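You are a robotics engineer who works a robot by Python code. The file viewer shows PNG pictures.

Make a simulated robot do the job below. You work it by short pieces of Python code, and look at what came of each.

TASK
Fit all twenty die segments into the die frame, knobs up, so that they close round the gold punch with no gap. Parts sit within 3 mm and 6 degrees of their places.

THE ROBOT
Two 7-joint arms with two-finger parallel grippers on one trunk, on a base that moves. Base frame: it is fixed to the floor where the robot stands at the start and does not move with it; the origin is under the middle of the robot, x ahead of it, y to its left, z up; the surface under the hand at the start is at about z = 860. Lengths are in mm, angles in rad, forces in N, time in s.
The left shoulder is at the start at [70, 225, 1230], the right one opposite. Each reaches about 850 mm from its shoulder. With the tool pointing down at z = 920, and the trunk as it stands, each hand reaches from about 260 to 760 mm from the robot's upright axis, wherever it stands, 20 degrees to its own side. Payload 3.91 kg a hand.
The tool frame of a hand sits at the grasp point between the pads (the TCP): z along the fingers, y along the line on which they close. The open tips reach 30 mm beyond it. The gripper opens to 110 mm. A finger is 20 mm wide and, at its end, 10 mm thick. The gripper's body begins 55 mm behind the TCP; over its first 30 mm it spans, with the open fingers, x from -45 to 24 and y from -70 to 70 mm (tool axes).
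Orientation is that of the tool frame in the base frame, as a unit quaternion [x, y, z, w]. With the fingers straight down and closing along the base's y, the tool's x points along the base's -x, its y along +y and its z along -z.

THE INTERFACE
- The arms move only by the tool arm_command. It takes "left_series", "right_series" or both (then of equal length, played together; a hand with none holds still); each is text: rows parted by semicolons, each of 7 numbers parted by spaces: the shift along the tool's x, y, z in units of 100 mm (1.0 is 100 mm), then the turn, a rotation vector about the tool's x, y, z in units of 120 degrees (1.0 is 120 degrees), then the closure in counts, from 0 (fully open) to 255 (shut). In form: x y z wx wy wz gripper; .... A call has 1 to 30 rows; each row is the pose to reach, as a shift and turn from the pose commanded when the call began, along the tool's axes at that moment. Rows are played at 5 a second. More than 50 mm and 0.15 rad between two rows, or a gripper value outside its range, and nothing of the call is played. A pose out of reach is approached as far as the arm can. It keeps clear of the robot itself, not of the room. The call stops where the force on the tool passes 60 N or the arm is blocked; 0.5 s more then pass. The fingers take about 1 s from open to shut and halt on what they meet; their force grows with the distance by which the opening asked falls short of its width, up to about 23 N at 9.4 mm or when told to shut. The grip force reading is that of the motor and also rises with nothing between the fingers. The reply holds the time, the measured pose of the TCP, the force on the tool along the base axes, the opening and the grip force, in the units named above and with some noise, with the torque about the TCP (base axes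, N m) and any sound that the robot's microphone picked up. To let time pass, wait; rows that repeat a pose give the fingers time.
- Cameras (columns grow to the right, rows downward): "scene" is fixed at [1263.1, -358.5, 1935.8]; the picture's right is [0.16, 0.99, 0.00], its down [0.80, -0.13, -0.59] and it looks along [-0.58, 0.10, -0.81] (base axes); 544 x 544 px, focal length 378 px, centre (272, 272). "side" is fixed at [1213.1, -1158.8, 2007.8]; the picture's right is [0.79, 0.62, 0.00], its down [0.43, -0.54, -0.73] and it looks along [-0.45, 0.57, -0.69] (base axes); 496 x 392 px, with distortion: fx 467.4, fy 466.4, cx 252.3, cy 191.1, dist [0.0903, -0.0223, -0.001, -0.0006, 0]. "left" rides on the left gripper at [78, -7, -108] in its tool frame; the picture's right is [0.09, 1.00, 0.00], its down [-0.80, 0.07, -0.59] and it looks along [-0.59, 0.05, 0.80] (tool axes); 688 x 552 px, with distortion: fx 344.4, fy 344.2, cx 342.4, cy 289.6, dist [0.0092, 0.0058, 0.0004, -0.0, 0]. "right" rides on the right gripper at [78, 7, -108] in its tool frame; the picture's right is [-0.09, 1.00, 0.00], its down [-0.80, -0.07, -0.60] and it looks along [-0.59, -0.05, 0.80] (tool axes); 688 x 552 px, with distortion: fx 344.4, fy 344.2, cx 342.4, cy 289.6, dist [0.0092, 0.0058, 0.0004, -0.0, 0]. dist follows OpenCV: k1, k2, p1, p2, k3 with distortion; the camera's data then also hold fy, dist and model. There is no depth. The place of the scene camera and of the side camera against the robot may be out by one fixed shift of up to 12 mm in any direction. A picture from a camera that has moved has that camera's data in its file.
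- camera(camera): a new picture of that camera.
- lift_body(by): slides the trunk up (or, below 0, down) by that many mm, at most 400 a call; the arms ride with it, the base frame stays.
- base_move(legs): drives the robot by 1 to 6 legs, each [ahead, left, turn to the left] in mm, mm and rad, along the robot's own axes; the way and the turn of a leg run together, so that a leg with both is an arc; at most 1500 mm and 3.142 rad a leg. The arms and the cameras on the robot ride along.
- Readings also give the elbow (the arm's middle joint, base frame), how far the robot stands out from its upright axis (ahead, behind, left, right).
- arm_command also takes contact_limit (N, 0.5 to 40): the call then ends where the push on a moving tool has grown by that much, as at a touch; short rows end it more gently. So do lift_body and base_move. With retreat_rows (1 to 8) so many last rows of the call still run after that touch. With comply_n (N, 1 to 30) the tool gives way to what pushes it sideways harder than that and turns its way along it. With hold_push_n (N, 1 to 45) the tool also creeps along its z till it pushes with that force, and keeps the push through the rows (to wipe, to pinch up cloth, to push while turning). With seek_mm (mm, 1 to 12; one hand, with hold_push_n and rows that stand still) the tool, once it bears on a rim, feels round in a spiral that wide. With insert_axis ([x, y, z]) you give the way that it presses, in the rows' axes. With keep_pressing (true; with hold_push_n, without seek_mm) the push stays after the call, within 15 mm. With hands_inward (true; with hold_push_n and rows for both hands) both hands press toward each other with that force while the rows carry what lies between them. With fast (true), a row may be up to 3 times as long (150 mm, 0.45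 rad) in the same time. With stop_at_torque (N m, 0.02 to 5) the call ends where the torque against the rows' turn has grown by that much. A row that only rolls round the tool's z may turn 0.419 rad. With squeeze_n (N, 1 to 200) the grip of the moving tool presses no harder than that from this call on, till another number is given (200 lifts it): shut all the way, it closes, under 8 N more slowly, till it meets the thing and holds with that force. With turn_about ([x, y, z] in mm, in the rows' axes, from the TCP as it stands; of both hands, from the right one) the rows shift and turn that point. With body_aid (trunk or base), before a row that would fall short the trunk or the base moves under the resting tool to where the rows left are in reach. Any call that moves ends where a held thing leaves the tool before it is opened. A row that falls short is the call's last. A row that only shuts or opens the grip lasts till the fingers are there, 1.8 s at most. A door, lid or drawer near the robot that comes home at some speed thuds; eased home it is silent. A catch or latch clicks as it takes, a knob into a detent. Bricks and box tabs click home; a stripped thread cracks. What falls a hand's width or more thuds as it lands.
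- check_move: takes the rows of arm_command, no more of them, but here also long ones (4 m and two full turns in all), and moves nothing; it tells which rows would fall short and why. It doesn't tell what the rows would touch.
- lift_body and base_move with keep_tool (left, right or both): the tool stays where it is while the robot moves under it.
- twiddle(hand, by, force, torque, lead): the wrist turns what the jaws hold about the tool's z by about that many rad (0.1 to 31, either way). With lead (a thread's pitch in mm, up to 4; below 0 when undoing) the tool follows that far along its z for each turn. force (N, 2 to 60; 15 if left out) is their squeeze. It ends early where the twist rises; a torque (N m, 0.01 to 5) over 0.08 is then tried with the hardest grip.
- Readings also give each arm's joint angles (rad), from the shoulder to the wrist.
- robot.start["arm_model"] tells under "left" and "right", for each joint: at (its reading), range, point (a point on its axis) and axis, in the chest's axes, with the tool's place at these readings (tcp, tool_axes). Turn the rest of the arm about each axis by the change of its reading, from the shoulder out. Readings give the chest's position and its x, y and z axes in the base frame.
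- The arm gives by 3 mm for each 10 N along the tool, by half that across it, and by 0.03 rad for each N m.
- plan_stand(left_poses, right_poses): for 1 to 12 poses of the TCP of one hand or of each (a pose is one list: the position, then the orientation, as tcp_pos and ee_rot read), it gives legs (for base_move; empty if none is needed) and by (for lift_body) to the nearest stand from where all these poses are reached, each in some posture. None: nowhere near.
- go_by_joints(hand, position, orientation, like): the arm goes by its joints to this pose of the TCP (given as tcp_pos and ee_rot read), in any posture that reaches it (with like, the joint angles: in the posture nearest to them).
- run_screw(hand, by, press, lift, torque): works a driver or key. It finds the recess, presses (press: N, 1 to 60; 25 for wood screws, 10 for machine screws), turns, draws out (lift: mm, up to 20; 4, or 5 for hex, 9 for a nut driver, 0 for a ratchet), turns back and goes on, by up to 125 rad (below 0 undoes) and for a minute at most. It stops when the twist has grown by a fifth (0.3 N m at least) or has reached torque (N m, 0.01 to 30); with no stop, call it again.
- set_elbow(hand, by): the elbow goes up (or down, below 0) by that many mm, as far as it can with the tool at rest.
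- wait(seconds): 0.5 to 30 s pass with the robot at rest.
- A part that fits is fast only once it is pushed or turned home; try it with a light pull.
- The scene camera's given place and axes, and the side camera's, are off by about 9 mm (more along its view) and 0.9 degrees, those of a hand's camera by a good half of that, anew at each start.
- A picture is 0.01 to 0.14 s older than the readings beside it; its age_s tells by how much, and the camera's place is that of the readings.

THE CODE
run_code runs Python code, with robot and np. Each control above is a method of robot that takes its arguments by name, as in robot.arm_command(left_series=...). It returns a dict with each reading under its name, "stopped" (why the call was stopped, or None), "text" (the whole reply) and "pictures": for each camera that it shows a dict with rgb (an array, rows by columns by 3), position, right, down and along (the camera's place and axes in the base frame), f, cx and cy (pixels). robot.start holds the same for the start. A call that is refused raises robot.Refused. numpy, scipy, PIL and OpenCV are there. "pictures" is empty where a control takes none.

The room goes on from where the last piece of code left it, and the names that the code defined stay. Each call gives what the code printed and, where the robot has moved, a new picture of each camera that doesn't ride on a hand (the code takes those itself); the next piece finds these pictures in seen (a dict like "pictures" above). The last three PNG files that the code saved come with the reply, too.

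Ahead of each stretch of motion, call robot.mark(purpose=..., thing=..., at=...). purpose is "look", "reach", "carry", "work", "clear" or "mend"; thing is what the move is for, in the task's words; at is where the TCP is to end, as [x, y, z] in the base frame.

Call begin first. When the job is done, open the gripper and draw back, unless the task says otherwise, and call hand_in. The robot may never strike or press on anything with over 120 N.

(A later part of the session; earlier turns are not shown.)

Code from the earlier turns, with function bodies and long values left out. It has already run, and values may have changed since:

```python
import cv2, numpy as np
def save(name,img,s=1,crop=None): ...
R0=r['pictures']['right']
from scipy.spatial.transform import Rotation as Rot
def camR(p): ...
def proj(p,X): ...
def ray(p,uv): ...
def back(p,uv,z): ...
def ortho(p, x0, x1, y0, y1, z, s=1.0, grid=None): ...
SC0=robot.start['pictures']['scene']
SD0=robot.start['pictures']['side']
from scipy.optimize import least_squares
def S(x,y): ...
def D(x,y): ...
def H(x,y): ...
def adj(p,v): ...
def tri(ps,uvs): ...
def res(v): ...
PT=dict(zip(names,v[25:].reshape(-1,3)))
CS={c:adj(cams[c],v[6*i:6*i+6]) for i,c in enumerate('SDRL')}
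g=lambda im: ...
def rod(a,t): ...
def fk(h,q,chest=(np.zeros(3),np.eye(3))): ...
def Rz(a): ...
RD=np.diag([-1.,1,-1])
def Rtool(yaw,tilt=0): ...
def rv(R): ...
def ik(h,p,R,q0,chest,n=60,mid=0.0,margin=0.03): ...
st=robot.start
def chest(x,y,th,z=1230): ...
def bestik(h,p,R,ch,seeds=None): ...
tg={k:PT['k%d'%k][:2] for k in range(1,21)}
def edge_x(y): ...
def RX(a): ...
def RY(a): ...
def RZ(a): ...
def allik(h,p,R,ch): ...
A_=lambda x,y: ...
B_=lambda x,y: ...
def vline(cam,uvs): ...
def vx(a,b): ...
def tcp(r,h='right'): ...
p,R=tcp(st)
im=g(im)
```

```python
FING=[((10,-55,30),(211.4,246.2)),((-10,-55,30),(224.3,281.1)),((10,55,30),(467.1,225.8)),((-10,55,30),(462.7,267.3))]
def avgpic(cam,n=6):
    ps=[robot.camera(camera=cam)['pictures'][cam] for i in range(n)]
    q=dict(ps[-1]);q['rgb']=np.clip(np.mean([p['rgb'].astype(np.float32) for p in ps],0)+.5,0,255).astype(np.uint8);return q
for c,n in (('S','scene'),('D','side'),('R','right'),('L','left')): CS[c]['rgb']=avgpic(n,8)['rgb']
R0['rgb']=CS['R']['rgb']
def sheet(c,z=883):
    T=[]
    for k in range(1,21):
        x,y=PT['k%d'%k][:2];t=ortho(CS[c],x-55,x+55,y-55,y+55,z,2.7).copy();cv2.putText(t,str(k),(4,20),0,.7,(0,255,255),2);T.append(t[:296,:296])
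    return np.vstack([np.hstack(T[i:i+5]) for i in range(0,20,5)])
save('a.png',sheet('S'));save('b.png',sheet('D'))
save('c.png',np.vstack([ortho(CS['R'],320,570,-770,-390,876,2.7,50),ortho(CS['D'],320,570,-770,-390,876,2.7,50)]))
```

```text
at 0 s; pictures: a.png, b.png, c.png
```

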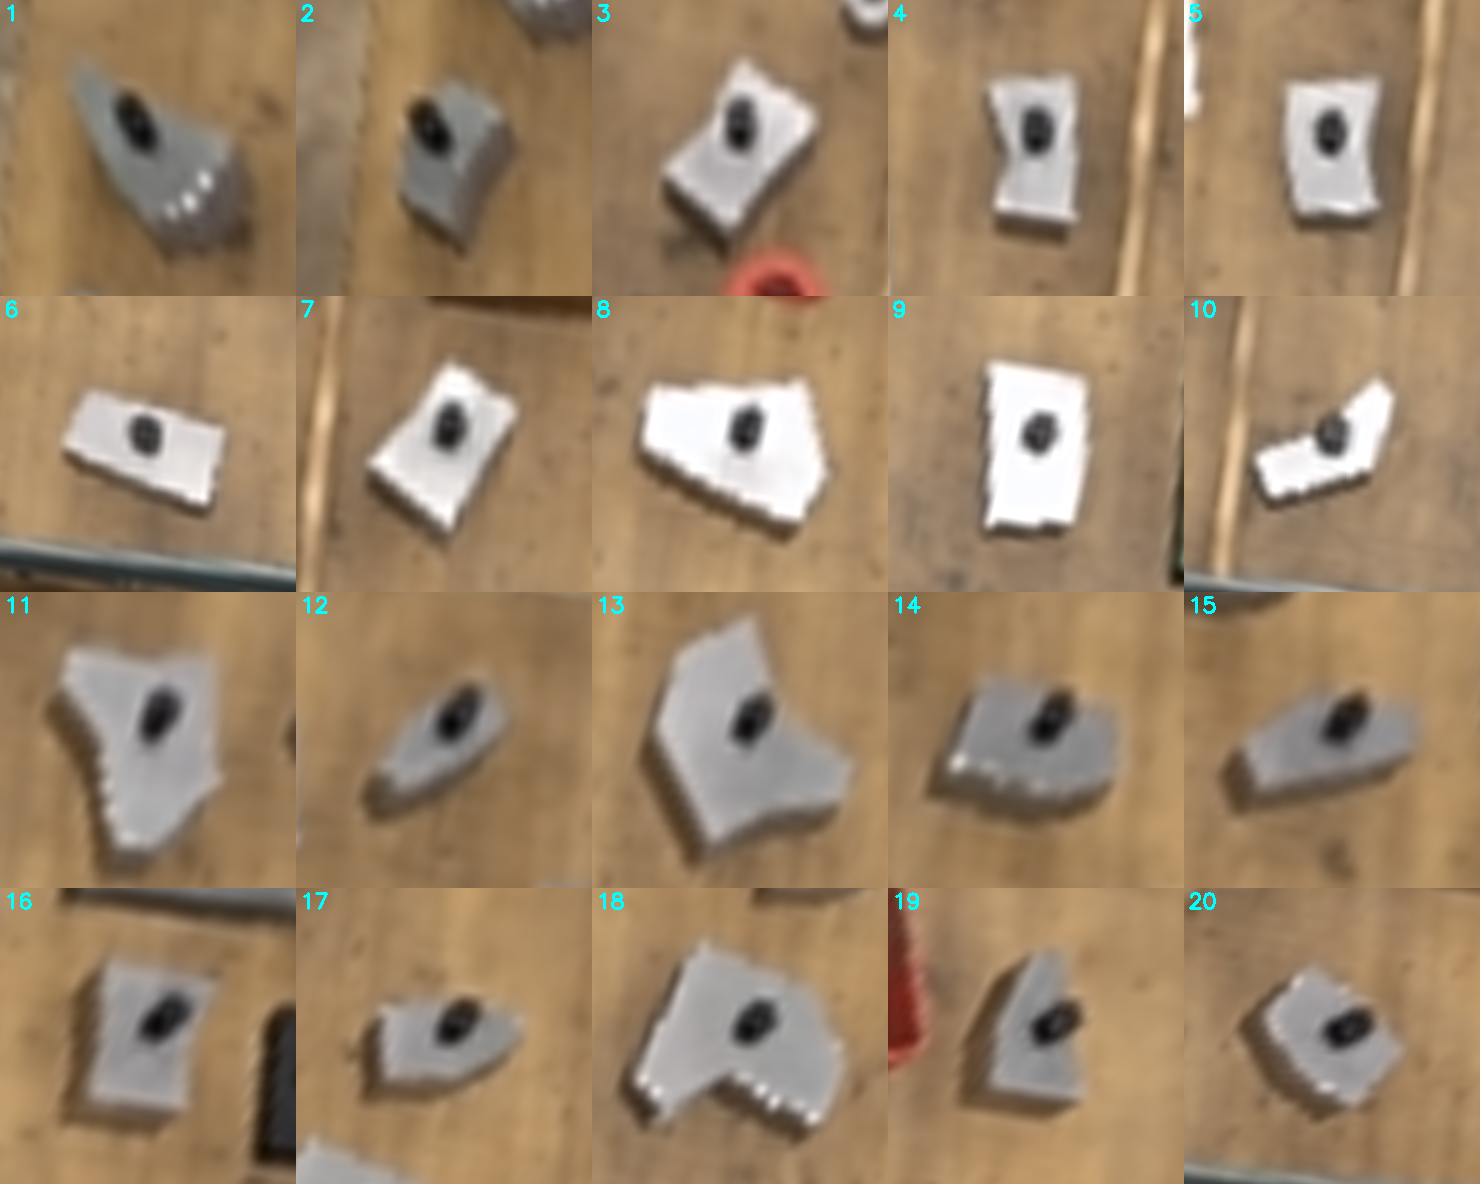

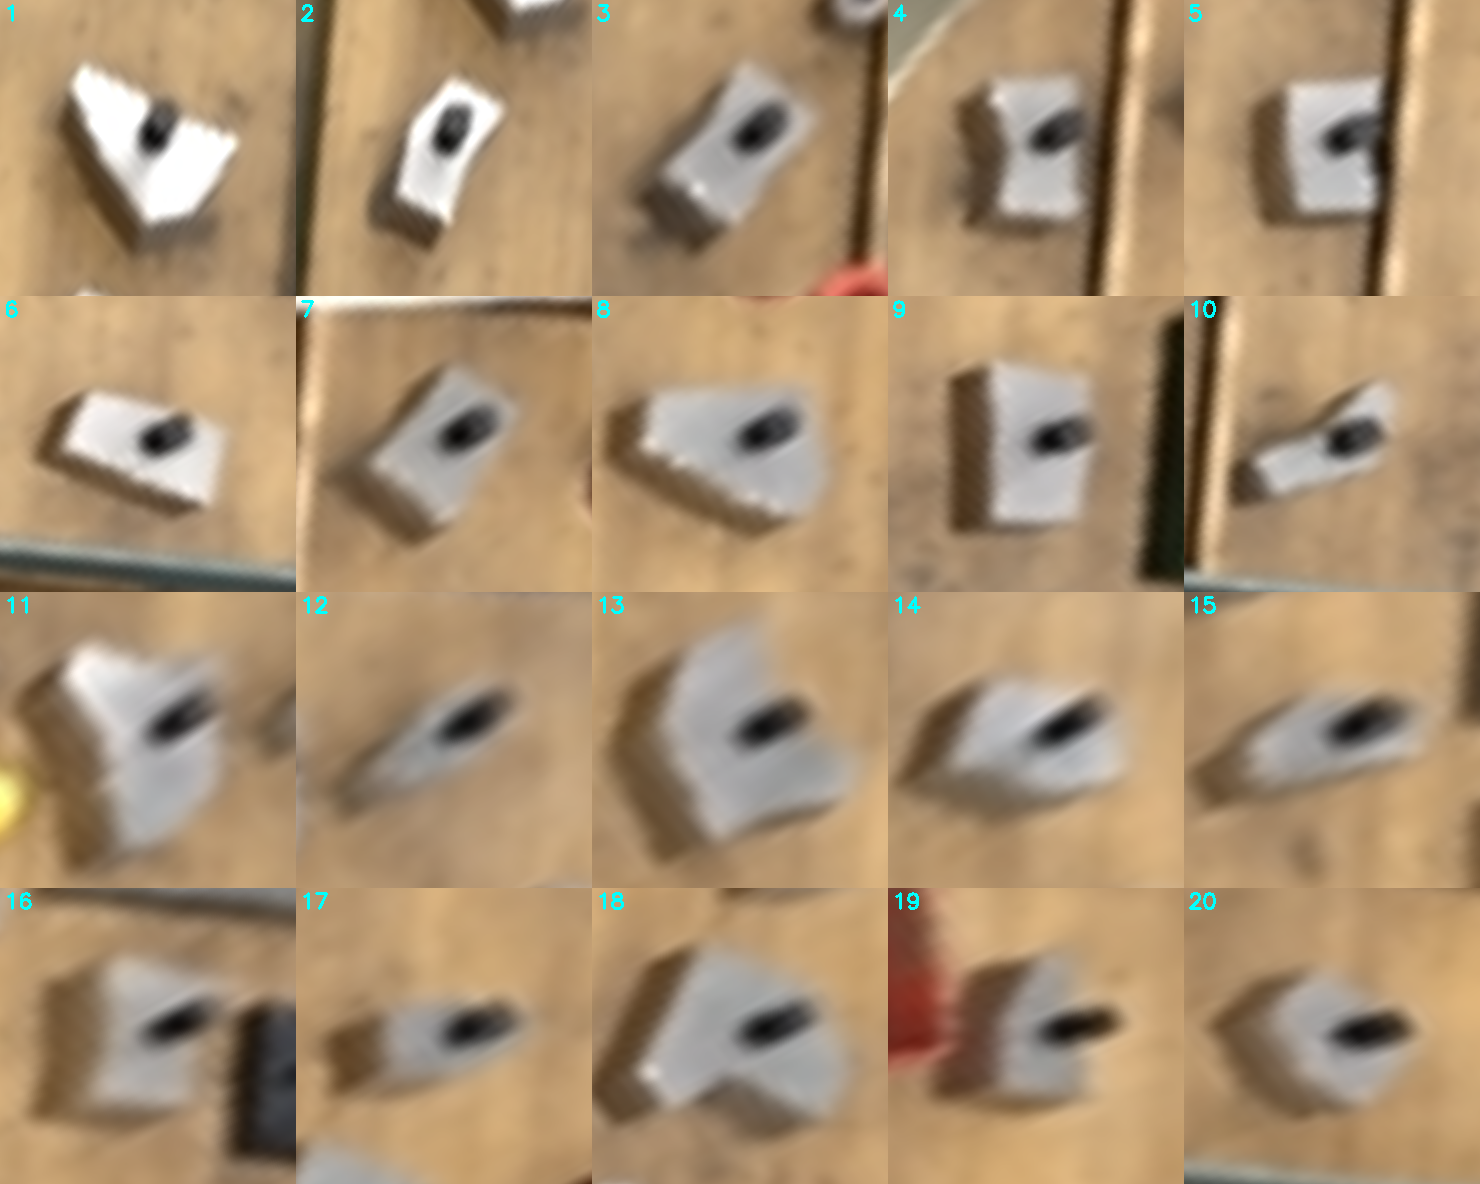

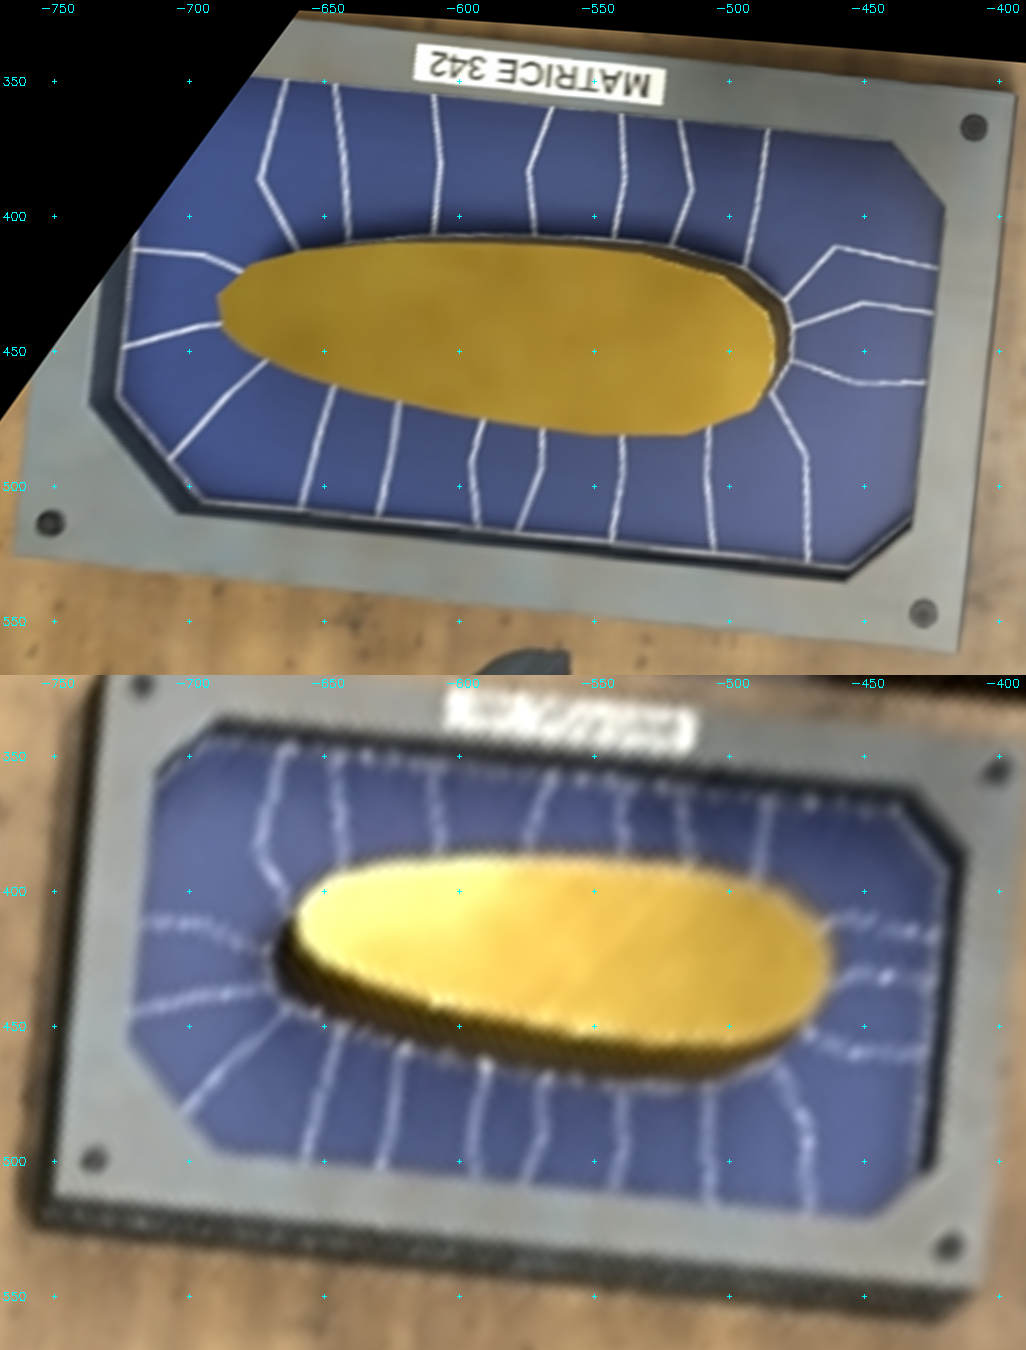

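```python
px=lambda a:np.array([[320+y/2.7,-770+x/2.7] for x,y in a])
LN=[px(a) for a in [[(287,76),(260,178),(299,250)],[(335,81),(343,160),(348,240)],[(434,91),(440,165),(435,235)],[(553,103),(528,172),(534,235)],[(622,110),(624,178),(615,238)],[(680,116),(692,190),(672,246)],[(768,125),(757,200),(746,267)],
[(938,268),(836,246),(785,300)],[(934,313),(863,303),(793,326)],[(926,382),(858,383),(792,360)],[(808,563),(806,454),(771,394)],[(714,553),(708,490),(709,415)],[(612,543),(623,465),(622,415)],[(518,533),(542,467),(542,408)],[(478,530),(471,462),(487,400)],
[(381,520),(393,460),(400,385)],[(302,512),(315,440),(338,366)],[(168,460),(222,400),(285,343)],[(123,347),(200,327),(255,319)],[(135,249),(205,255),(258,280)]]]
CORN={6:px([(890,138),(945,200)]),9:px([(908,522),(845,568)]),16:px([(205,500)]),17:px([(118,397)]),19:px([(151,118),(212,68)])}
def slotpoly(i):
    a,b=LN[i],LN[(i+1)%20]
    return np.vstack([a[::-1]]+([CORN[i]] if i in CORN else [])+[b])
import scipy.ndimage as ndi
def inset(P,d):
    A=np.sum(P[:,0]*np.roll(P[:,1],-1)-P[:,1]*np.roll(P[:,0],-1));e=np.roll(P,-1,0)-P;e/=np.linalg.norm(e,axis=1)[:,None]
    n=np.c_[-e[:,1],e[:,0]]*np.sign(A);m=np.roll(n,1,0)
    return P+d*(n+m)/(1+(n*m).sum(1))[:,None]
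def centroid(P):
    Q=np.roll(P,-1,0);c=P[:,0]*Q[:,1]-P[:,1]*Q[:,0];return ((P+Q)*c[:,None]).sum(0)/(3*c.sum())
def R2(a): return np.array([[np.cos(a),-np.sin(a)],[np.sin(a),np.cos(a)]])
def pmask(P,n,s):
    m=np.zeros((n*4,n*4),np.uint8);cv2.fillPoly(m,[np.round(((P[:,::-1]*s+n/2+.5)*4-.5)*16).astype(np.int32)],255,shift=4);return cv2.resize(m,(n,n),interpolation=cv2.INTER_AREA)/255.
masks={}
for k in range(1,21):
    x,y=PT['k%d'%k][:2];M=[]
    for c in 'SD':
        t=ortho(CS[c],x-55,x+55,y-55,y+55,883,1).astype(float)[:110,:110]+1;b=t[...,2]/t[...,0]
        M.append((np.clip((b-0.62)/0.3,0,1),np.clip((t.mean(2)-70)/30,0,1)))
    m=np.minimum(M[0][0],M[1][0]);lab,n=ndi.label(m>.35);m=m*ndi.binary_dilation(lab==np.bincount(lab[45:65,45:65].ravel())[1:].argmax()+1,iterations=2);masks[k]=m
angs=np.radians(np.arange(0,360,4));TM={}
for i in range(20):
    P=inset(slotpoly(i),.5);P=P-centroid(P);TM[i]=[cv2.GaussianBlur(pmask(P@R2(a).T,100,1),(0,0),1.2).astype(np.float32) for a in angs]
C=np.zeros((20,20));BA=np.zeros((20,20))
for k in range(1,21):
    m=masks[k].astype(np.float32)
    for i in range(20):
        e=[cv2.matchTemplate(m,t,cv2.TM_SQDIFF).min() for t in TM[i]];C[k-1,i]=min(e);BA[k-1,i]=np.degrees(angs[np.argmin(e)])
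from scipy.optimize import linear_sum_assignment
a,b=linear_sum_assignment(C)
for k,i in zip(a,b): print(k+1,'->',i,BA[k,i],round(C[k,i]),[(j,round(C[k,j]),BA[k,j]) for j in np.argsort(C[k])[:3]])
save('a.png',(np.vstack([np.hstack([masks[k] for k in range(i,i+5)]) for i in (1,6,11,16)])*255).astype(np.uint8),2)
im=ortho(CS['R'],320,570,-770,-390,876,3.5,50)
for i in range(20):
    P=slotpoly(i);cv2.polylines(im,[np.round((P-[320,-770])[:,::-1]*3.5).astype(np.int32)],True,(255,0,0),1);c=(centroid(P)-[320,-770])*3.5;cv2.putText(im,str(i),(int(c[1])-10,int(c[0])),0,.7,(255,255,0),2)
save('b.png',im)
```

```text
1 -> 17 112.0 125 [(np.int64(17), 125, np.float64(112.0)), (np.int64(16), 284, np.float64(80.0)), (np.int64(10), 296, np.float64(48.00000000000001))]
2 -> 4 156.0 31 [(np.int64(4), 31, np.float64(156.0)), (np.int64(13), 65, np.float64(344.0)), (np.int64(8), 86, np.float64(68.0))]
3 -> 14 148.0 162 [(np.int64(1), 51, np.float64(320.0)), (np.int64(10), 83, np.float64(316.0)), (np.int64(2), 104, np.float64(148.0))]
4 -> 5 8.0 104 [(np.int64(14), 64, np.float64(188.0)), (np.int64(15), 86, np.float64(192.00000000000003)), (np.int64(11), 98, np.float64(180.0))]
5 -> 12 192.00000000000003 105 [(np.int64(11), 52, np.float64(184.0)), (np.int64(2), 64, np.float64(4.0)), (np.int64(14), 87, np.float64(188.0))]
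6 -> 15 80.0 83 [(np.int64(15), 83, np.float64(80.0)), (np.int64(0), 128, np.float64(244.0)), (np.int64(5), 150, np.float64(256.0))]
7 -> 11 324.0 58 [(np.int64(2), 54, np.float64(148.0)), (np.int64(11), 58, np.float64(324.0)), (np.int64(1), 91, np.float64(140.0))]
8 -> 16 108.0 108 [(np.int64(16), 108, np.float64(108.0)), (np.int64(9), 341, np.float64(264.0)), (np.int64(10), 404, np.float64(64.0))]
9 -> 1 356.0 79 [(np.int64(1), 79, np.float64(356.0)), (np.int64(10), 114, np.float64(176.0)), (np.int64(2), 202, np.float64(4.0))]
10 -> 7 204.0 91 [(np.int64(7), 91, np.float64(204.0)), (np.int64(0), 135, np.float64(116.00000000000001)), (np.int64(4), 158, np.float64(300.0))]
11 -> 9 8.0 138 [(np.int64(19), 106, np.float64(192.00000000000003)), (np.int64(9), 138, np.float64(8.0)), (np.int64(6), 160, np.float64(276.0))]
12 -> 13 132.0 63 [(np.int64(13), 63, np.float64(132.0)), (np.int64(4), 69, np.float64(124.0)), (np.int64(8), 89, np.float64(36.0))]
13 -> 19 32.0 95 [(np.int64(19), 95, np.float64(32.0)), (np.int64(6), 137, np.float64(116.00000000000001)), (np.int64(9), 286, np.float64(208.0))]
14 -> 10 252.0 82 [(np.int64(10), 82, np.float64(252.0)), (np.int64(1), 127, np.float64(76.0)), (np.int64(2), 184, np.float64(76.0))]
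15 -> 0 276.0 76 [(np.int64(0), 76, np.float64(276.0)), (np.int64(8), 179, np.float64(188.0)), (np.int64(15), 204, np.float64(288.0))]
16 -> 2 356.0 60 [(np.int64(2), 60, np.float64(356.0)), (np.int64(11), 91, np.float64(172.0)), (np.int64(1), 115, np.float64(348.0))]
17 -> 8 184.0 70 [(np.int64(8), 70, np.float64(184.0)), (np.int64(13), 70, np.float64(100.0)), (np.int64(4), 90, np.float64(272.0))]
18 -> 6 344.0 72 [(np.int64(6), 72, np.float64(344.0)), (np.int64(19), 111, np.float64(260.0)), (np.int64(9), 251, np.float64(72.0))]
19 -> 18 88.0 72 [(np.int64(18), 72, np.float64(88.0)), (np.int64(8), 97, np.float64(268.0)), (np.int64(13), 107, np.float64(184.0))]
20 -> 3 48.00000000000001 61 [(np.int64(3), 61, np.float64(48.00000000000001)), (np.int64(12), 67, np.float64(232.00000000000003)), (np.int64(14), 98, np.float64(48.00000000000001))]
Traceback (most recent call last):
  File "code13", line 38, in <module>
    save('a.png',(np.vstack([np.hstack([masks[k] for k in range(i,i+5)]) for i in (1,6,11,16)])*255).astype(np.uint8),2)
                             ~~~~~~~~~^^^^^^^^^^^^^^^^^^^^^^^^^^^^^^^^^^
ValueError: all the input array dimensions except for the concatenation axis must match exactly, but along dimension 0, the array at index 0 has size 109 and the array at index 1 has size 110
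at 0 s; pictures: none, as the robot has not moved
```

```python
ASG={int(k)+1:(int(i),np.radians(BA[k,i])) for k,i in zip(a,b)}
tg.update({'s%d'%i:centroid(slotpoly(i)) for i in range(20)})
keys=[1,2,3,'s17','s4','s14','s1','s6','s7','s8','s9']
print(keys)
for sd in [(0,-100,0),(50,-100,0),(50,-150,0),(80,-120,0.1),(80,-80,0.),(100,-100,.2)]:
    c=chest(*sd);o=[]
    for k in keys:
        Q,mg=allik('right',[*tg[k],925],Rtool(0),c);o.append('%4.2f'%mg.max() if len(mg) else '  --')
    print(sd,' '.join(o))
from scipy.interpolate import CubicSpline,PchipInterpolator
STATE={'r':st}
def upd(r):
    STATE['r']=r;return r
def cur(h='right'): return tcp(STATE['r'],h)
def curchest(): r=STATE['r'];return np.array(r['chest position']),np.array(r['chest axes']).T
def yawtilt(R):
    y=R[:,1];yaw=np.arctan2(-y[0],y[1]);M=(Rz(yaw)@RD).T@R;return yaw,np.arctan2(M[0,2],M[2,2])
def wrap(a): return (a+np.pi)%(2*np.pi)-np.pi
def smooth_path(P,rad):
    # polyline with rounded corners, dense
    P=[np.array(p,float) for p in P];out=[P[0]]
    for i in range(1,len(P)-1):
        a,b,c=P[i-1],P[i],P[i+1];la,lc=np.linalg.norm(b-a),np.linalg.norm(c-b)
        ra=min(rad,la*(.5 if i>1 else .6));rc=min(rad,lc*(.5 if i<len(P)-2 else .6))
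        p0=b+(a-b)*ra/la;p2=b+(c-b)*rc/lc
        out+=[(1-t)**2*p0+2*t*(1-t)*b+t*t*p2 for t in np.linspace(0,1,12)]
    out.append(P[-1]);out=np.array(out);s=np.r_[0,np.cumsum(np.linalg.norm(np.diff(out,axis=0),axis=1)+1e-9)]
    return out,s
def plan(way,Rend,dyaw=None,h='right',start=None,rad=70,rot=(0,1),vmax=42,wmax=.135,nmin=2):
    # way: waypoints after the start; the turn is spread over the share rot of the way
    p0,R0_=cur(h) if start is None else start
    D_,s=smooth_path([p0]+list(way),rad);L=s[-1]
    if dyaw is None: dyaw=wrap(yawtilt(Rend)[0]-yawtilt(R0_)[0])
    res_=rv((Rz(dyaw)@R0_).T@Rend);ang=np.hypot(dyaw,np.linalg.norm(res_))
    u=np.linspace(0,1,401);f=np.clip((u-rot[0])/(rot[1]-rot[0]),0,1)
    dt=np.maximum(np.diff(u)*L/vmax,np.diff(f)*ang/wmax)+1e-9;T=np.r_[0,np.cumsum(dt)]
    ramp=min(1.5,T[-1]);n=max(nmin,int(np.ceil(T[-1]+ramp)));tt=np.linspace(0,n,20*n+1)
    v=np.clip(np.minimum(tt,n-tt)/ramp,0,1);c=np.r_[0,np.cumsum((v[1:]+v[:-1])/2)];c=c/c[-1]*T[-1]
    uu=np.interp(c[20::20],T,u);ff=np.interp(uu,u,f)
    return [(np.array([np.interp(a*L,s,D_[:,k]) for k in range(3)]),Rz(dyaw*b)@R0_@Rot.from_rotvec(res_*b).as_matrix()) for a,b in zip(uu,ff)]
GRIP={'right':0,'left':0}
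def rows(poses,grip,h='right',start=None):
    p0,R0_=cur(h) if start is None else start;gs=np.broadcast_to(grip,len(poses));o=[]
    for (p,R),g_ in zip(poses,gs):
        o.append(' '.join('%.5f'%a for a in np.r_[R0_.T@(p-p0)/100,rv(R0_.T@R)/(2*np.pi/3)])+' %d'%round(g_))
    return '; '.join(o)
def brief(r,h='right'):
    p,R=tcp(r,h);y,t=yawtilt(R)
    print('t',r['time'],'stop',r['stopped'],'p',p,'yaw %.1f tilt %.1f'%(np.degrees(y),np.degrees(t)),'F',r[h+'_ft_force'],'gap',r[h+'_finger_gap'],r[h+'_gripper_force'],'q',np.round(r[h+'_joint angles'],2),'el',np.round(r[h+'_elbow']))
def run(poses,grip=None,h='right',**kw):
    grip=GRIP[h] if grip is None else grip
    r=upd(robot.arm_command(**{h+'_series':rows(poses,grip,h)},**kw));GRIP[h]=float(np.broadcast_to(grip,len(poses))[-1]);brief(r,h);return r
def chk(poses,h='right'):
    return robot.check_move(**{h+'_series':rows(poses,GRIP[h],h)})['text']
PICS=[]
def pic(tag,n=4):
    q=avgpic('right',n);q['tag']=tag;q['read']={k:v for k,v in STATE['r'].items() if k not in('pictures','arm_model')};PICS.append(q);return q
R0['tag']='start';R0['read']={k:v for k,v in st.items() if k not in('pictures','arm_model')};PICS.append(R0)
```

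```text
[1, 2, 3, 's17', 's4', 's14', 's1', 's6', 's7', 's8', 's9']
(0, -100, 0) 0.38 0.30 0.30 0.42 0.49 0.42 0.52 0.42 0.35 0.29 0.27
(50, -100, 0) 0.53 0.38 0.28 0.49 0.42 0.44 0.55 0.33 0.41 0.42 0.34
(50, -150, 0) 0.56 0.37 0.35 0.50 0.33 0.42 0.51 0.26 0.33 0.29 0.24
(80, -120, 0.1) 0.61 0.42 0.24 0.56 0.27 0.52 0.49 0.17 0.24 0.29 0.43
(80, -80, 0.0) 0.61 0.39 0.28 0.54 0.39 0.50 0.51 0.26 0.34 0.41 0.42
(100, -100, 0.2) 0.65 0.71 0.26 0.60 0.24 0.56 0.51 0.10 0.15 0.22 0.34
at 0 s; pictures: none, as the robot has not moved
```

```python
robot.mark(purpose='reach',thing='die segment',at=[390,-807,925])
r=upd(robot.base_move(legs=[[80,-80,0]]));brief(r);print(r['robot x, y, heading'],r['chest position'],r['chest axes'])
P1=pic('base1')
ps=plan([(435,-560,1060)],Rtool(np.radians(20)))
print(len(ps),chk(ps))
r=run(ps,np.linspace(0,100,len(ps)));P2=pic('way1')
save('a.png',P1['rgb'],2);save('b.png',P2['rgb'],2)
```

```text
t 1.8 stop None p [ 524.1 -467.7 1142.5] yaw -0.0 tilt 0.2 F [-0.9, 0.4, -0.2] gap 109.9 0.0 q [-0.29  2.33  0.36  1.78 -1.36  0.69  2.1 ] el [ 228. -519. 1428.]
[78.0, -82.1, 0.001] [84.6, -84.5, 1230.9] [[1.0, 0.0, -0.004], [0.0, 1.0, 0.0026], [0.004, -0.0026, 1.0]]
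6 every row is in reach
t 4.3 stop None p [ 434.1 -558.9 1060.5] yaw 20.1 tilt 0.1 F [0.7, -0.5, 1.0] gap 67.2 0.0 q [ 0.13  2.18 -0.29  1.97 -1.2   0.5   1.59] el [ 145. -555. 1401.]
at 4 s; pictures: scene, side, a.png, b.png
```

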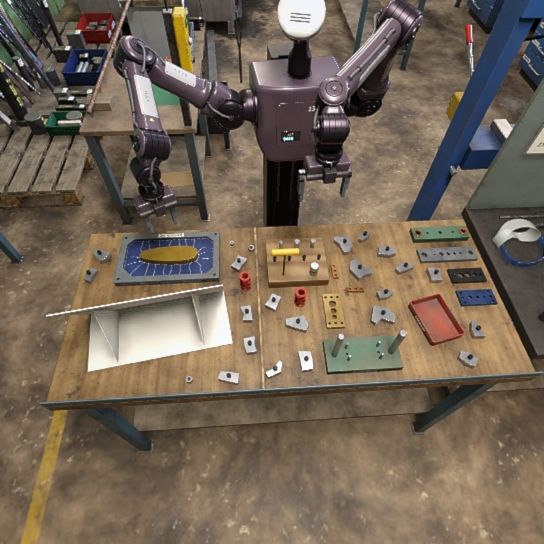

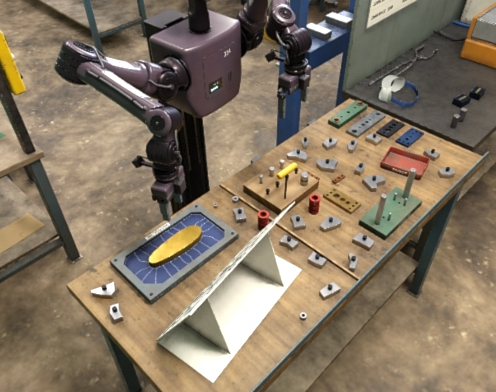

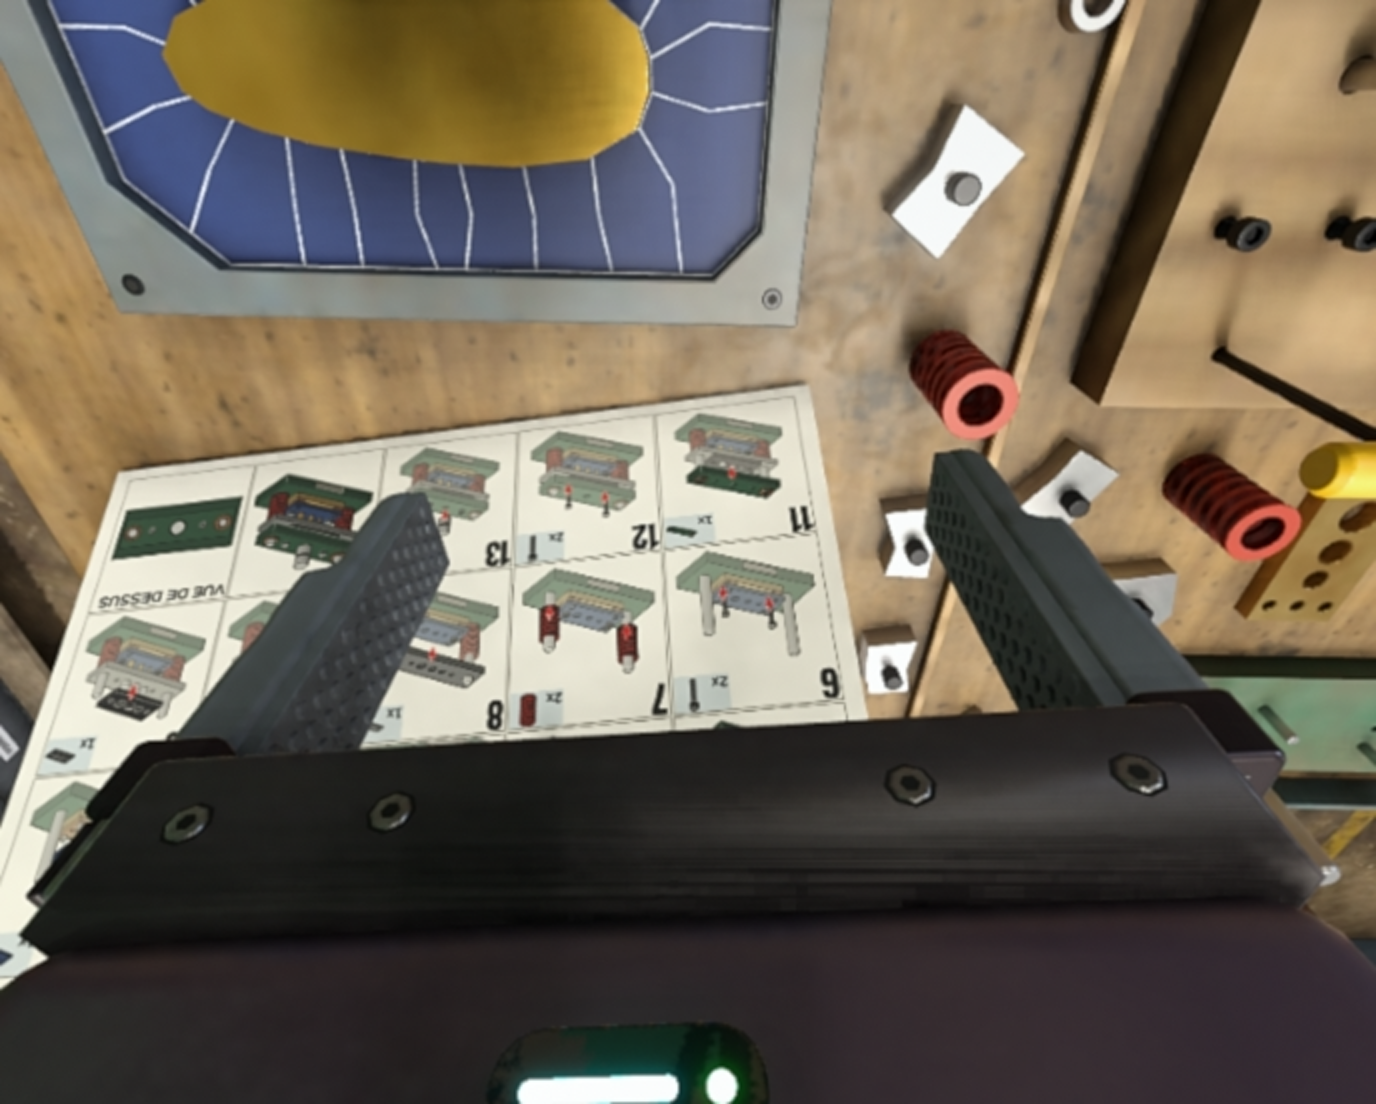

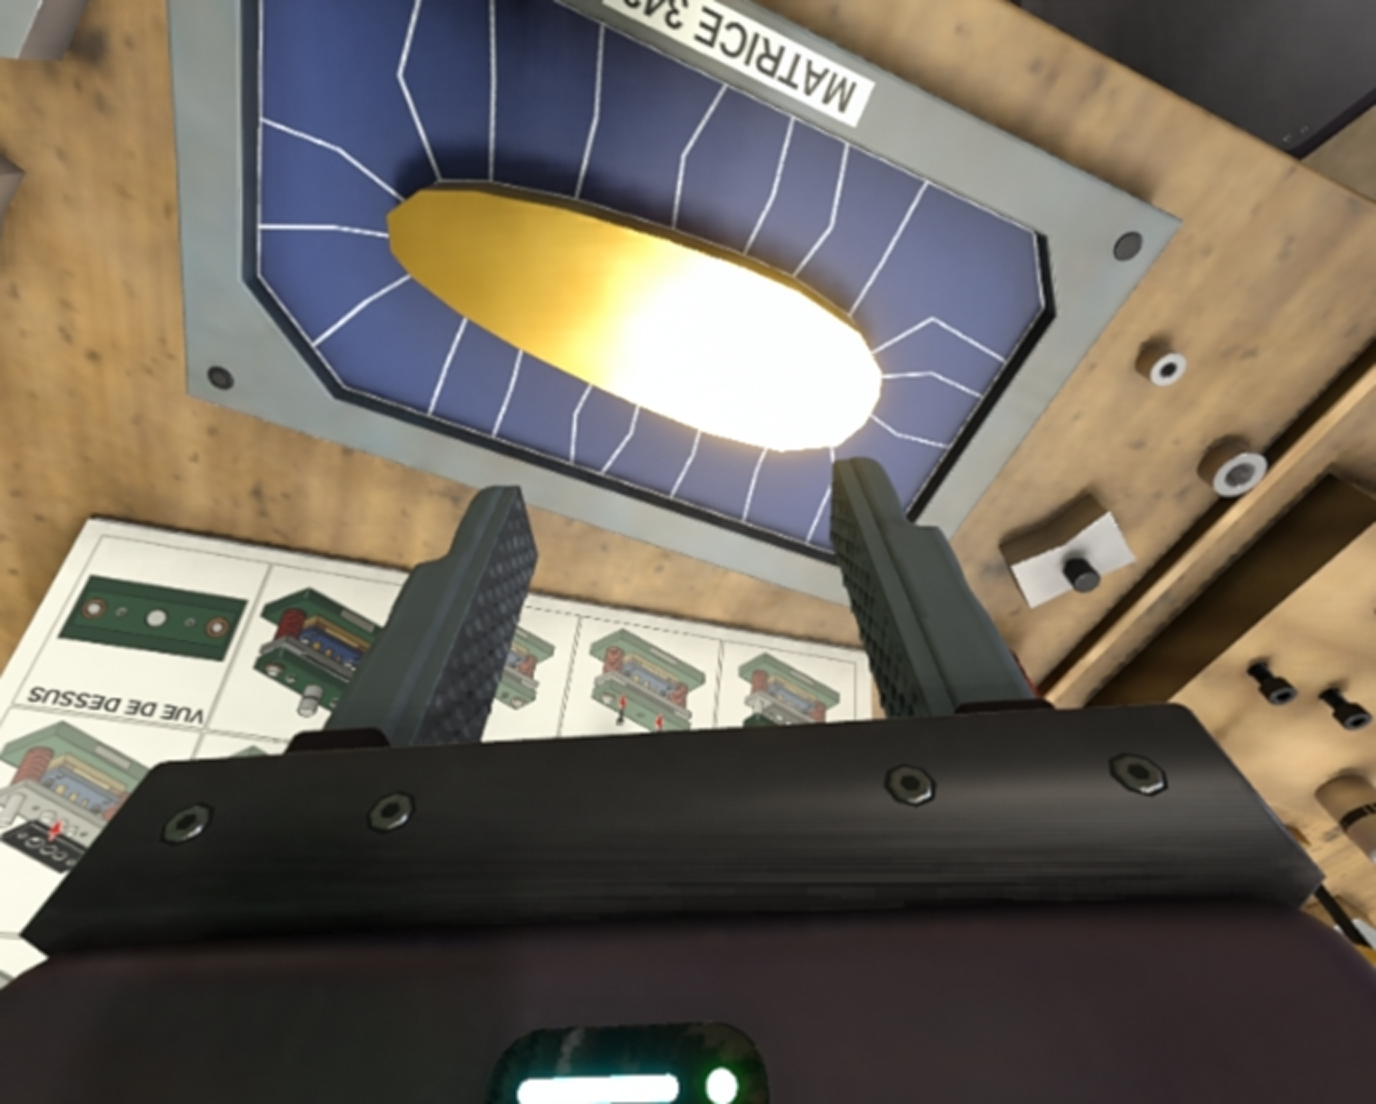

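```python
rad_=np.radians
ps=plan([(410,-690,1020)],Rtool(rad_(72)))
print(len(ps),chk(ps))
r=run(ps,np.linspace(100,150,len(ps)));P3=pic('way2')
ps=plan([(390,-807,975)],Rtool(rad_(122)))
print(len(ps),chk(ps))
r=run(ps,150);P4=pic('hover1')
save('a.png',P3['rgb'],2);save('b.png',P4['rgb'],2)
```

```text
9 every row is in reach
t 6.6 stop None p [ 408.7 -689.7 1021.1] yaw 71.9 tilt -0.1 F [-0.1, 0.9, 0.7] gap 45.0 0.1 q [ 0.    2.24 -0.61  1.66 -0.89  0.61  0.42] el [ 164. -548. 1406.]
8 every row is in reach
t 8.7 stop None p [ 390.7 -805.8  973. ] yaw 121.8 tilt -0.1 F [-0.5, -0.6, -0.5] gap 45.0 0.0 q [-0.42  2.16 -0.68  1.23 -0.52  0.84 -0.48] el [ 227. -562. 1366.]
at 9 s; pictures: scene, side, a.png, b.png
```

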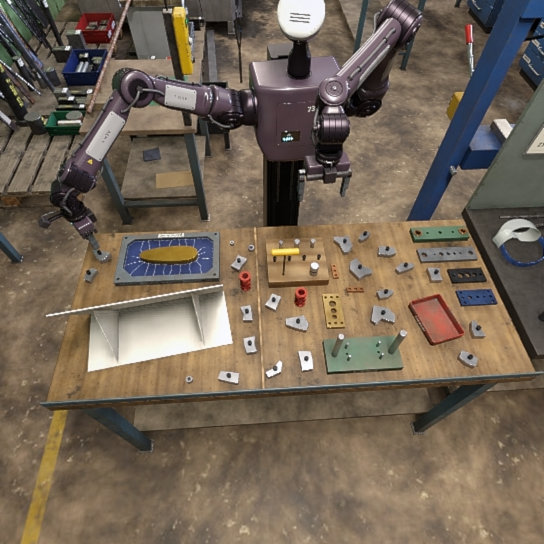

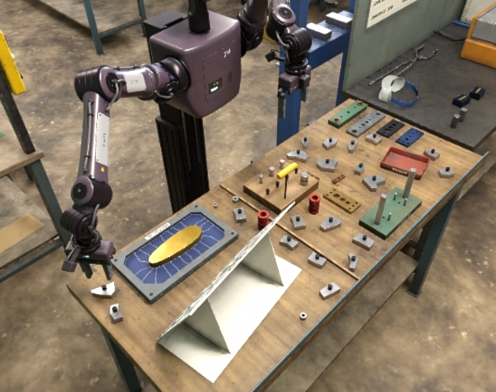

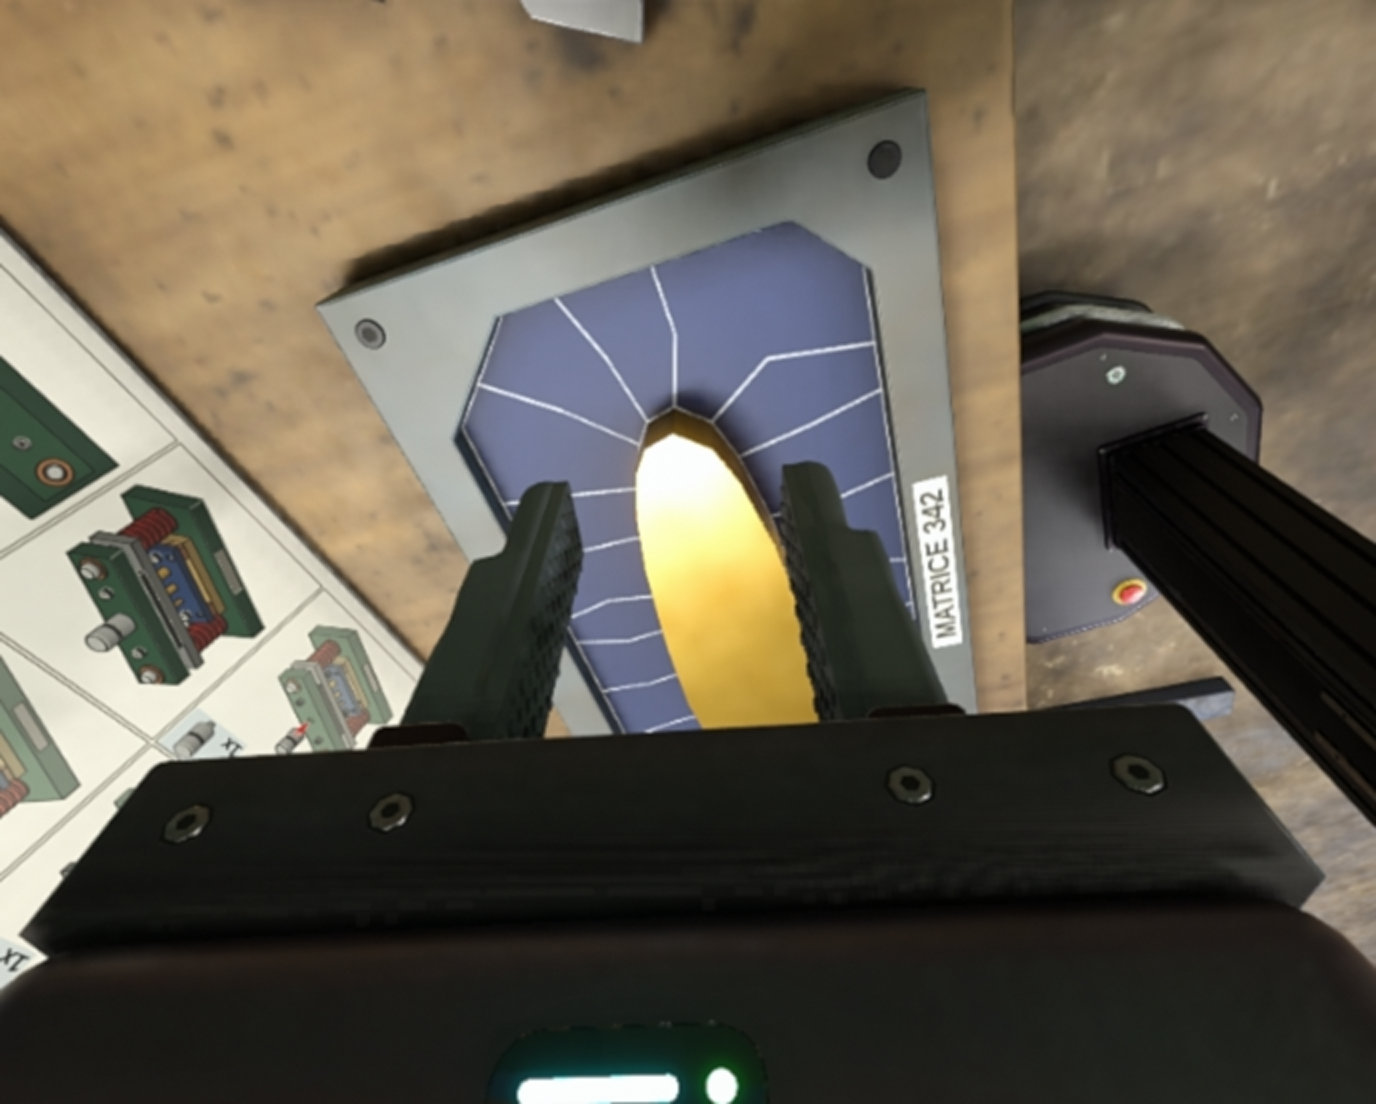

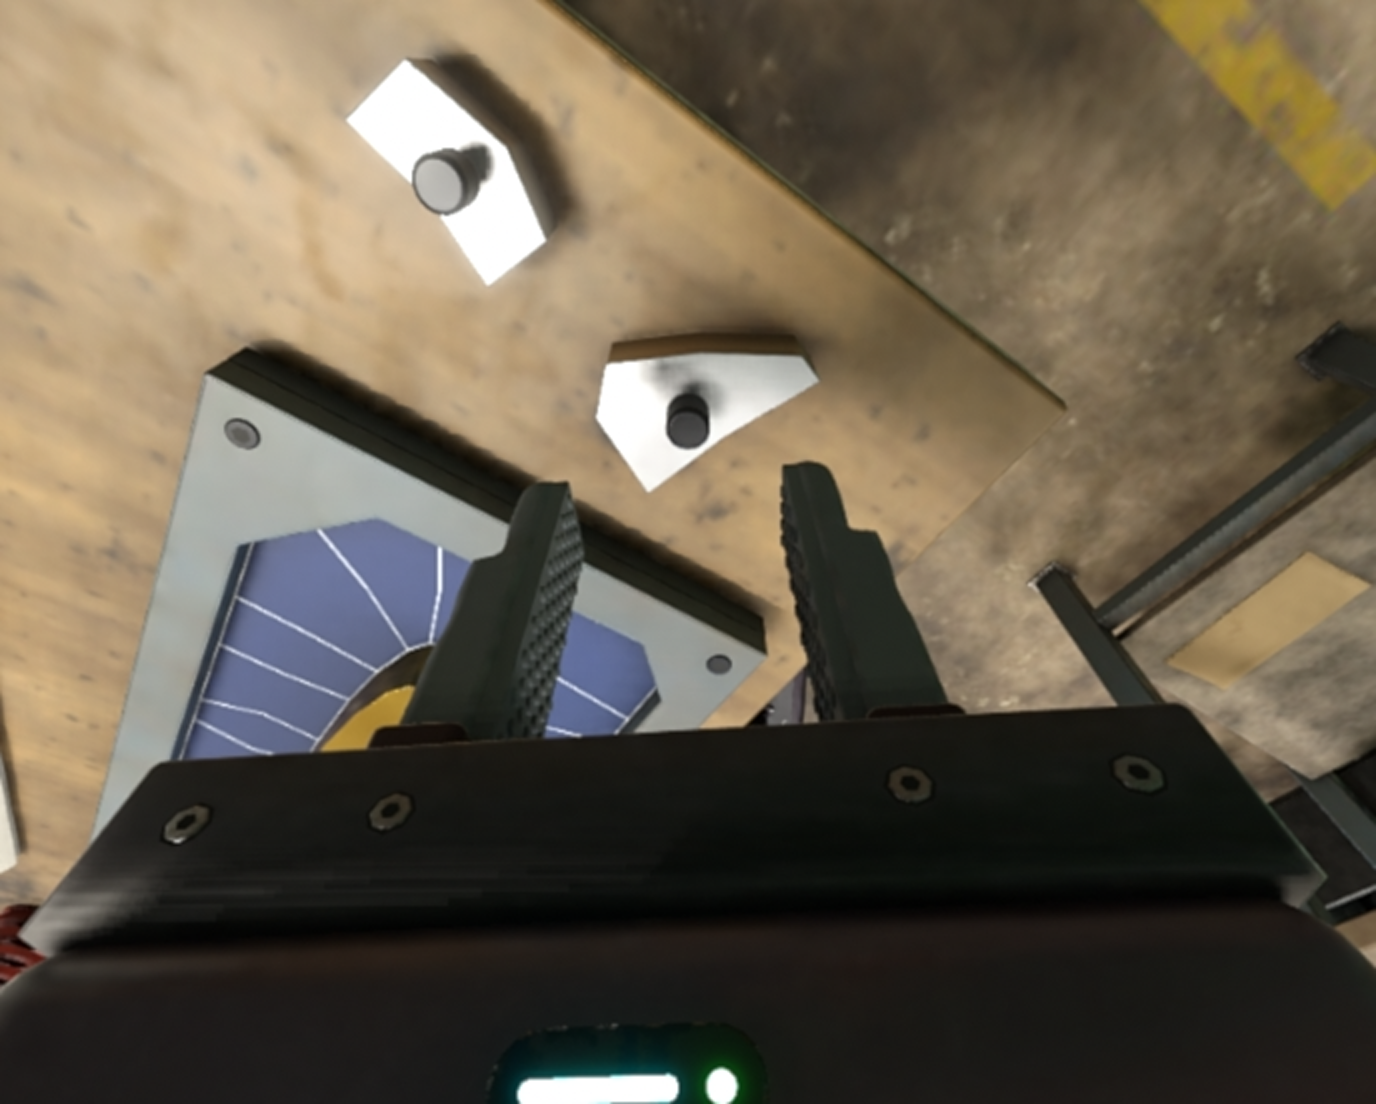

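```python
# nominal mount from the readings
Ms=[(tcp(q['read'])[1].T@(q['position']-tcp(q['read'])[0]),tcp(q['read'])[1].T@camR(q)) for q in PICS]
print(np.round([m[0] for m in Ms],2))
MT=np.mean([m[0] for m in Ms],0);MR=Rot.from_matrix([m[1] for m in Ms]).mean().as_matrix()
def toolof(q):
    R=camR(q)@MR.T;return q['position']-R@MT,R
HE=np.zeros(6)
def camof(q,he=None,d=None):
    he=HE if he is None else he;p,R=toolof(q)
    if d is not None: p=p+d[:3];R=Rot.from_rotvec(d[3:6]).as_matrix()@R
    o=dict(q);o['position']=p+R@(MT+he[:3]);o['R']=R@Rot.from_rotvec(he[3:6]).as_matrix()@MR;o['tp']=p;o['tR']=R;return o
FO=[dict(sA=(621,76),sB=(632,455),sC=(75,444),cA=(655,37),cB=(657,474),cC=(65,463),L0=(66,181),L3=(272,155),L5=(405,163),L7=(528,203),L8=(557,249),L9=(568,311),L10=(540,362),L13=(370,388),L14=(322,386),L19=(62,250)),
dict(sB=(772,299),sC=(133,284),cB=(796,326),cC=(122,311),L8=(712,23),L9=(710,110),L10=(673,185),L13=(471,215),L14=(417,213),L19=(128,26)),
dict(sA=(1128,245),sC=(220,377),cA=(1181,220),cC=(188,392),L0=(401,77),L3=(684,154),L5=(831,226),L7=(933,319),L8=(932,374),L9=(897,435),L13=(633,433),L14=(576,412),L19=(342,152)),
dict(sC=(370,334),sD=(884,159),cC=(317,306),cD=(926,91),L0=(768,358),L19=(675,334),L13=(625,642),L14=(611,602)),
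dict(sC=(242,433),sD=(718,664),cC=(206,374),cD=(766,653),L14=(263,712))]
FING=[((10,-55,30),(211.4,246.2)),((-10,-55,30),(224.3,281.1)),((10,55,30),(467.1,225.8)),((-10,55,30),(462.7,267.3)),
((10,-22.5,30),H(568,483)),((-10,-22.5,30),H(583,548)),((10,22.5,30),H(783,466)),((10,-33.6,30),H(520,486)),((-10,-33.6,30),H(538,555)),((10,33.6,30),H(833,459))]
fn=sorted({n for f in FO for n in f})
x0=[back(camof(next(q for q,f in zip(PICS,FO) if n in f)),np.array(H(*next(f[n] for f in FO if n in f))),875)[:2] for n in fn]
def fingres(he,fg):
    c=dict(R0);c['position']=MT+he[:3];c['R']=Rot.from_rotvec(he[3:6]).as_matrix()@MR
    X=np.array([(a[0]+np.sign(a[0])*fg[0],a[1]+np.sign(a[1])*fg[1],a[2]+fg[2]) for a,b in FING])
    return np.r_[((proj(c,X)-np.array([b for a,b in FING]))/.6).ravel(),fg/[.7,.3,.5]]
def res(v,wf=1):
    he=v[:6];z=dict(zip('Lcs',v[6:9]));fg=v[9:12];d=v[12:42].reshape(5,6);X=dict(zip(fn,v[42:].reshape(-1,2)));r=[]
    for q,f,dd in zip(PICS,FO,d):
        c=camof(q,he,dd);r+=list(((proj(c,np.array([[*X[n],z[n[0]]] for n in f]))-np.array([H(*f[n]) for n in f]))/.45).ravel())
    return np.r_[r,fingres(he,fg)*wf,(d/[.5,.5,.5,.0015,.0015,.0015]).ravel(),he/[4,4,4,.008,.008,.008],fg*.01]
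for wf in (0,1):
    sol=least_squares(res,np.r_[np.zeros(6),873,889,889,np.zeros(33),np.ravel(x0)],loss='soft_l1',x_scale='jac',args=(wf,));v=sol.x
    sd=np.sqrt(np.diag(np.linalg.pinv(sol.jac.T@sol.jac)))
    print(v[:12].round(4),sd[:9].round(4),np.sqrt(np.mean(sol.fun**2)));print(v[12:42].reshape(5,6).round(4));print(fingres(v[:6],v[9:12]).round(1))
HE=v[:6].copy();FX=dict(zip(fn,v[42:].reshape(-1,2)));ZF,ZR=v[6],v[7]
for q,d in zip(PICS,v[12:42].reshape(5,6)): q['d']=d.copy()
print({n:FX[n].round(1).tolist() for n in fn})
save('a.png',P4['rgb'],5,(160,15,430,260))
```

```text
[[  78.02    7.12 -108.23]
 [  76.73    7.72 -107.58]
 [  78.17    8.51 -108.34]
 [  77.31    6.67 -105.91]
 [  78.67    7.54 -109.19]]
[ 8.370000e-02  3.754000e-01 -1.267000e-01 -9.000000e-04  3.100000e-03
  4.300000e-03  8.744783e+02  8.853335e+02  8.872478e+02  0.000000e+00
 -0.000000e+00 -0.000000e+00] [1.2375e+00 1.4902e+00 4.0011e+00 2.1000e-03 3.2000e-03 4.5000e-03
 4.2501e+00 4.2728e+00 4.2464e+00] 0.8195514780103172
[[-5.050e-02  8.950e-02  5.040e-02  6.000e-04 -3.000e-04  1.700e-03]
 [-2.610e-02 -1.385e-01 -1.087e-01 -8.000e-04  2.000e-04 -9.000e-04]
 [ 1.091e-01 -1.383e-01  1.091e-01 -1.000e-04  1.000e-04 -2.000e-04]
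 [-2.330e-01  3.966e-01  2.501e-01 -2.000e-04  4.000e-04  4.000e-04]
 [ 1.942e-01 -1.369e-01 -3.280e-01  2.000e-04  1.000e-04 -7.000e-04]]
[  8.3 -11.7   8.1  -8.5  -2.7 -12.8  -3.9 -15.7   7.1 -13.4   7.6  -4.9
  -2.4 -13.6   6.1 -12.5   6.9  -7.8  -1.4 -11.4   0.   -0.   -0. ]
[ 8.471000e-01  1.122900e+00  3.729800e+00  4.000000e-04  4.100000e-03
  1.600000e-03  8.697608e+02  8.806230e+02  8.825700e+02 -6.856000e-01
  6.314000e-01 -4.420000e-02] [0.7211 0.3697 0.9596 0.0018 0.0028 0.0024 1.1001 1.1417 1.0743] 1.0735579456132327
[[-2.534e-01  1.122e-01  1.770e-02  8.000e-04  1.000e-04  1.500e-03]
 [ 1.250e-02 -8.980e-02 -1.066e-01 -7.000e-04  1.000e-04 -8.000e-04]
 [ 2.230e-01 -2.602e-01  1.312e-01 -2.000e-04  0.000e+00 -5.000e-04]
 [-8.290e-02  4.581e-01  3.045e-01 -1.000e-04  2.000e-04  5.000e-04]
 [ 9.330e-02 -1.324e-01 -3.758e-01  1.000e-04  3.000e-04 -8.000e-04]]
[ 0.4  0.4 -0.5 -0.3  0.5  0.1 -0.7 -7.   1.  -1.   1.   3.5 -1.2 -1.
 -0.6 -0.1 -0.3  0.6  0.5  1.3 -1.   2.1 -0.1]
{'L0': [383.1, -671.8], 'L10': [487.2, -468.6], 'L13': [491.7, -566.9], 'L14': [488.3, -593.2], 'L19': [411.2, -692.2], 'L3': [379.9, -571.7], 'L5': [387.9, -511.1], 'L7': [409.3, -457.2], 'L8': [430.3, -446.5], 'L9': [460.4, -448.7], 'cA': [352.7, -389.4], 'cB': [555.0, -411.2], 'cC': [517.4, -752.2], 'cD': [316.2, -730.2], 'sA': [364.4, -404.6], 'sB': [540.2, -423.7], 'sC': [505.7, -738.0], 'sD': [331.3, -718.9]}
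at 9 s; pictures: a.png
```

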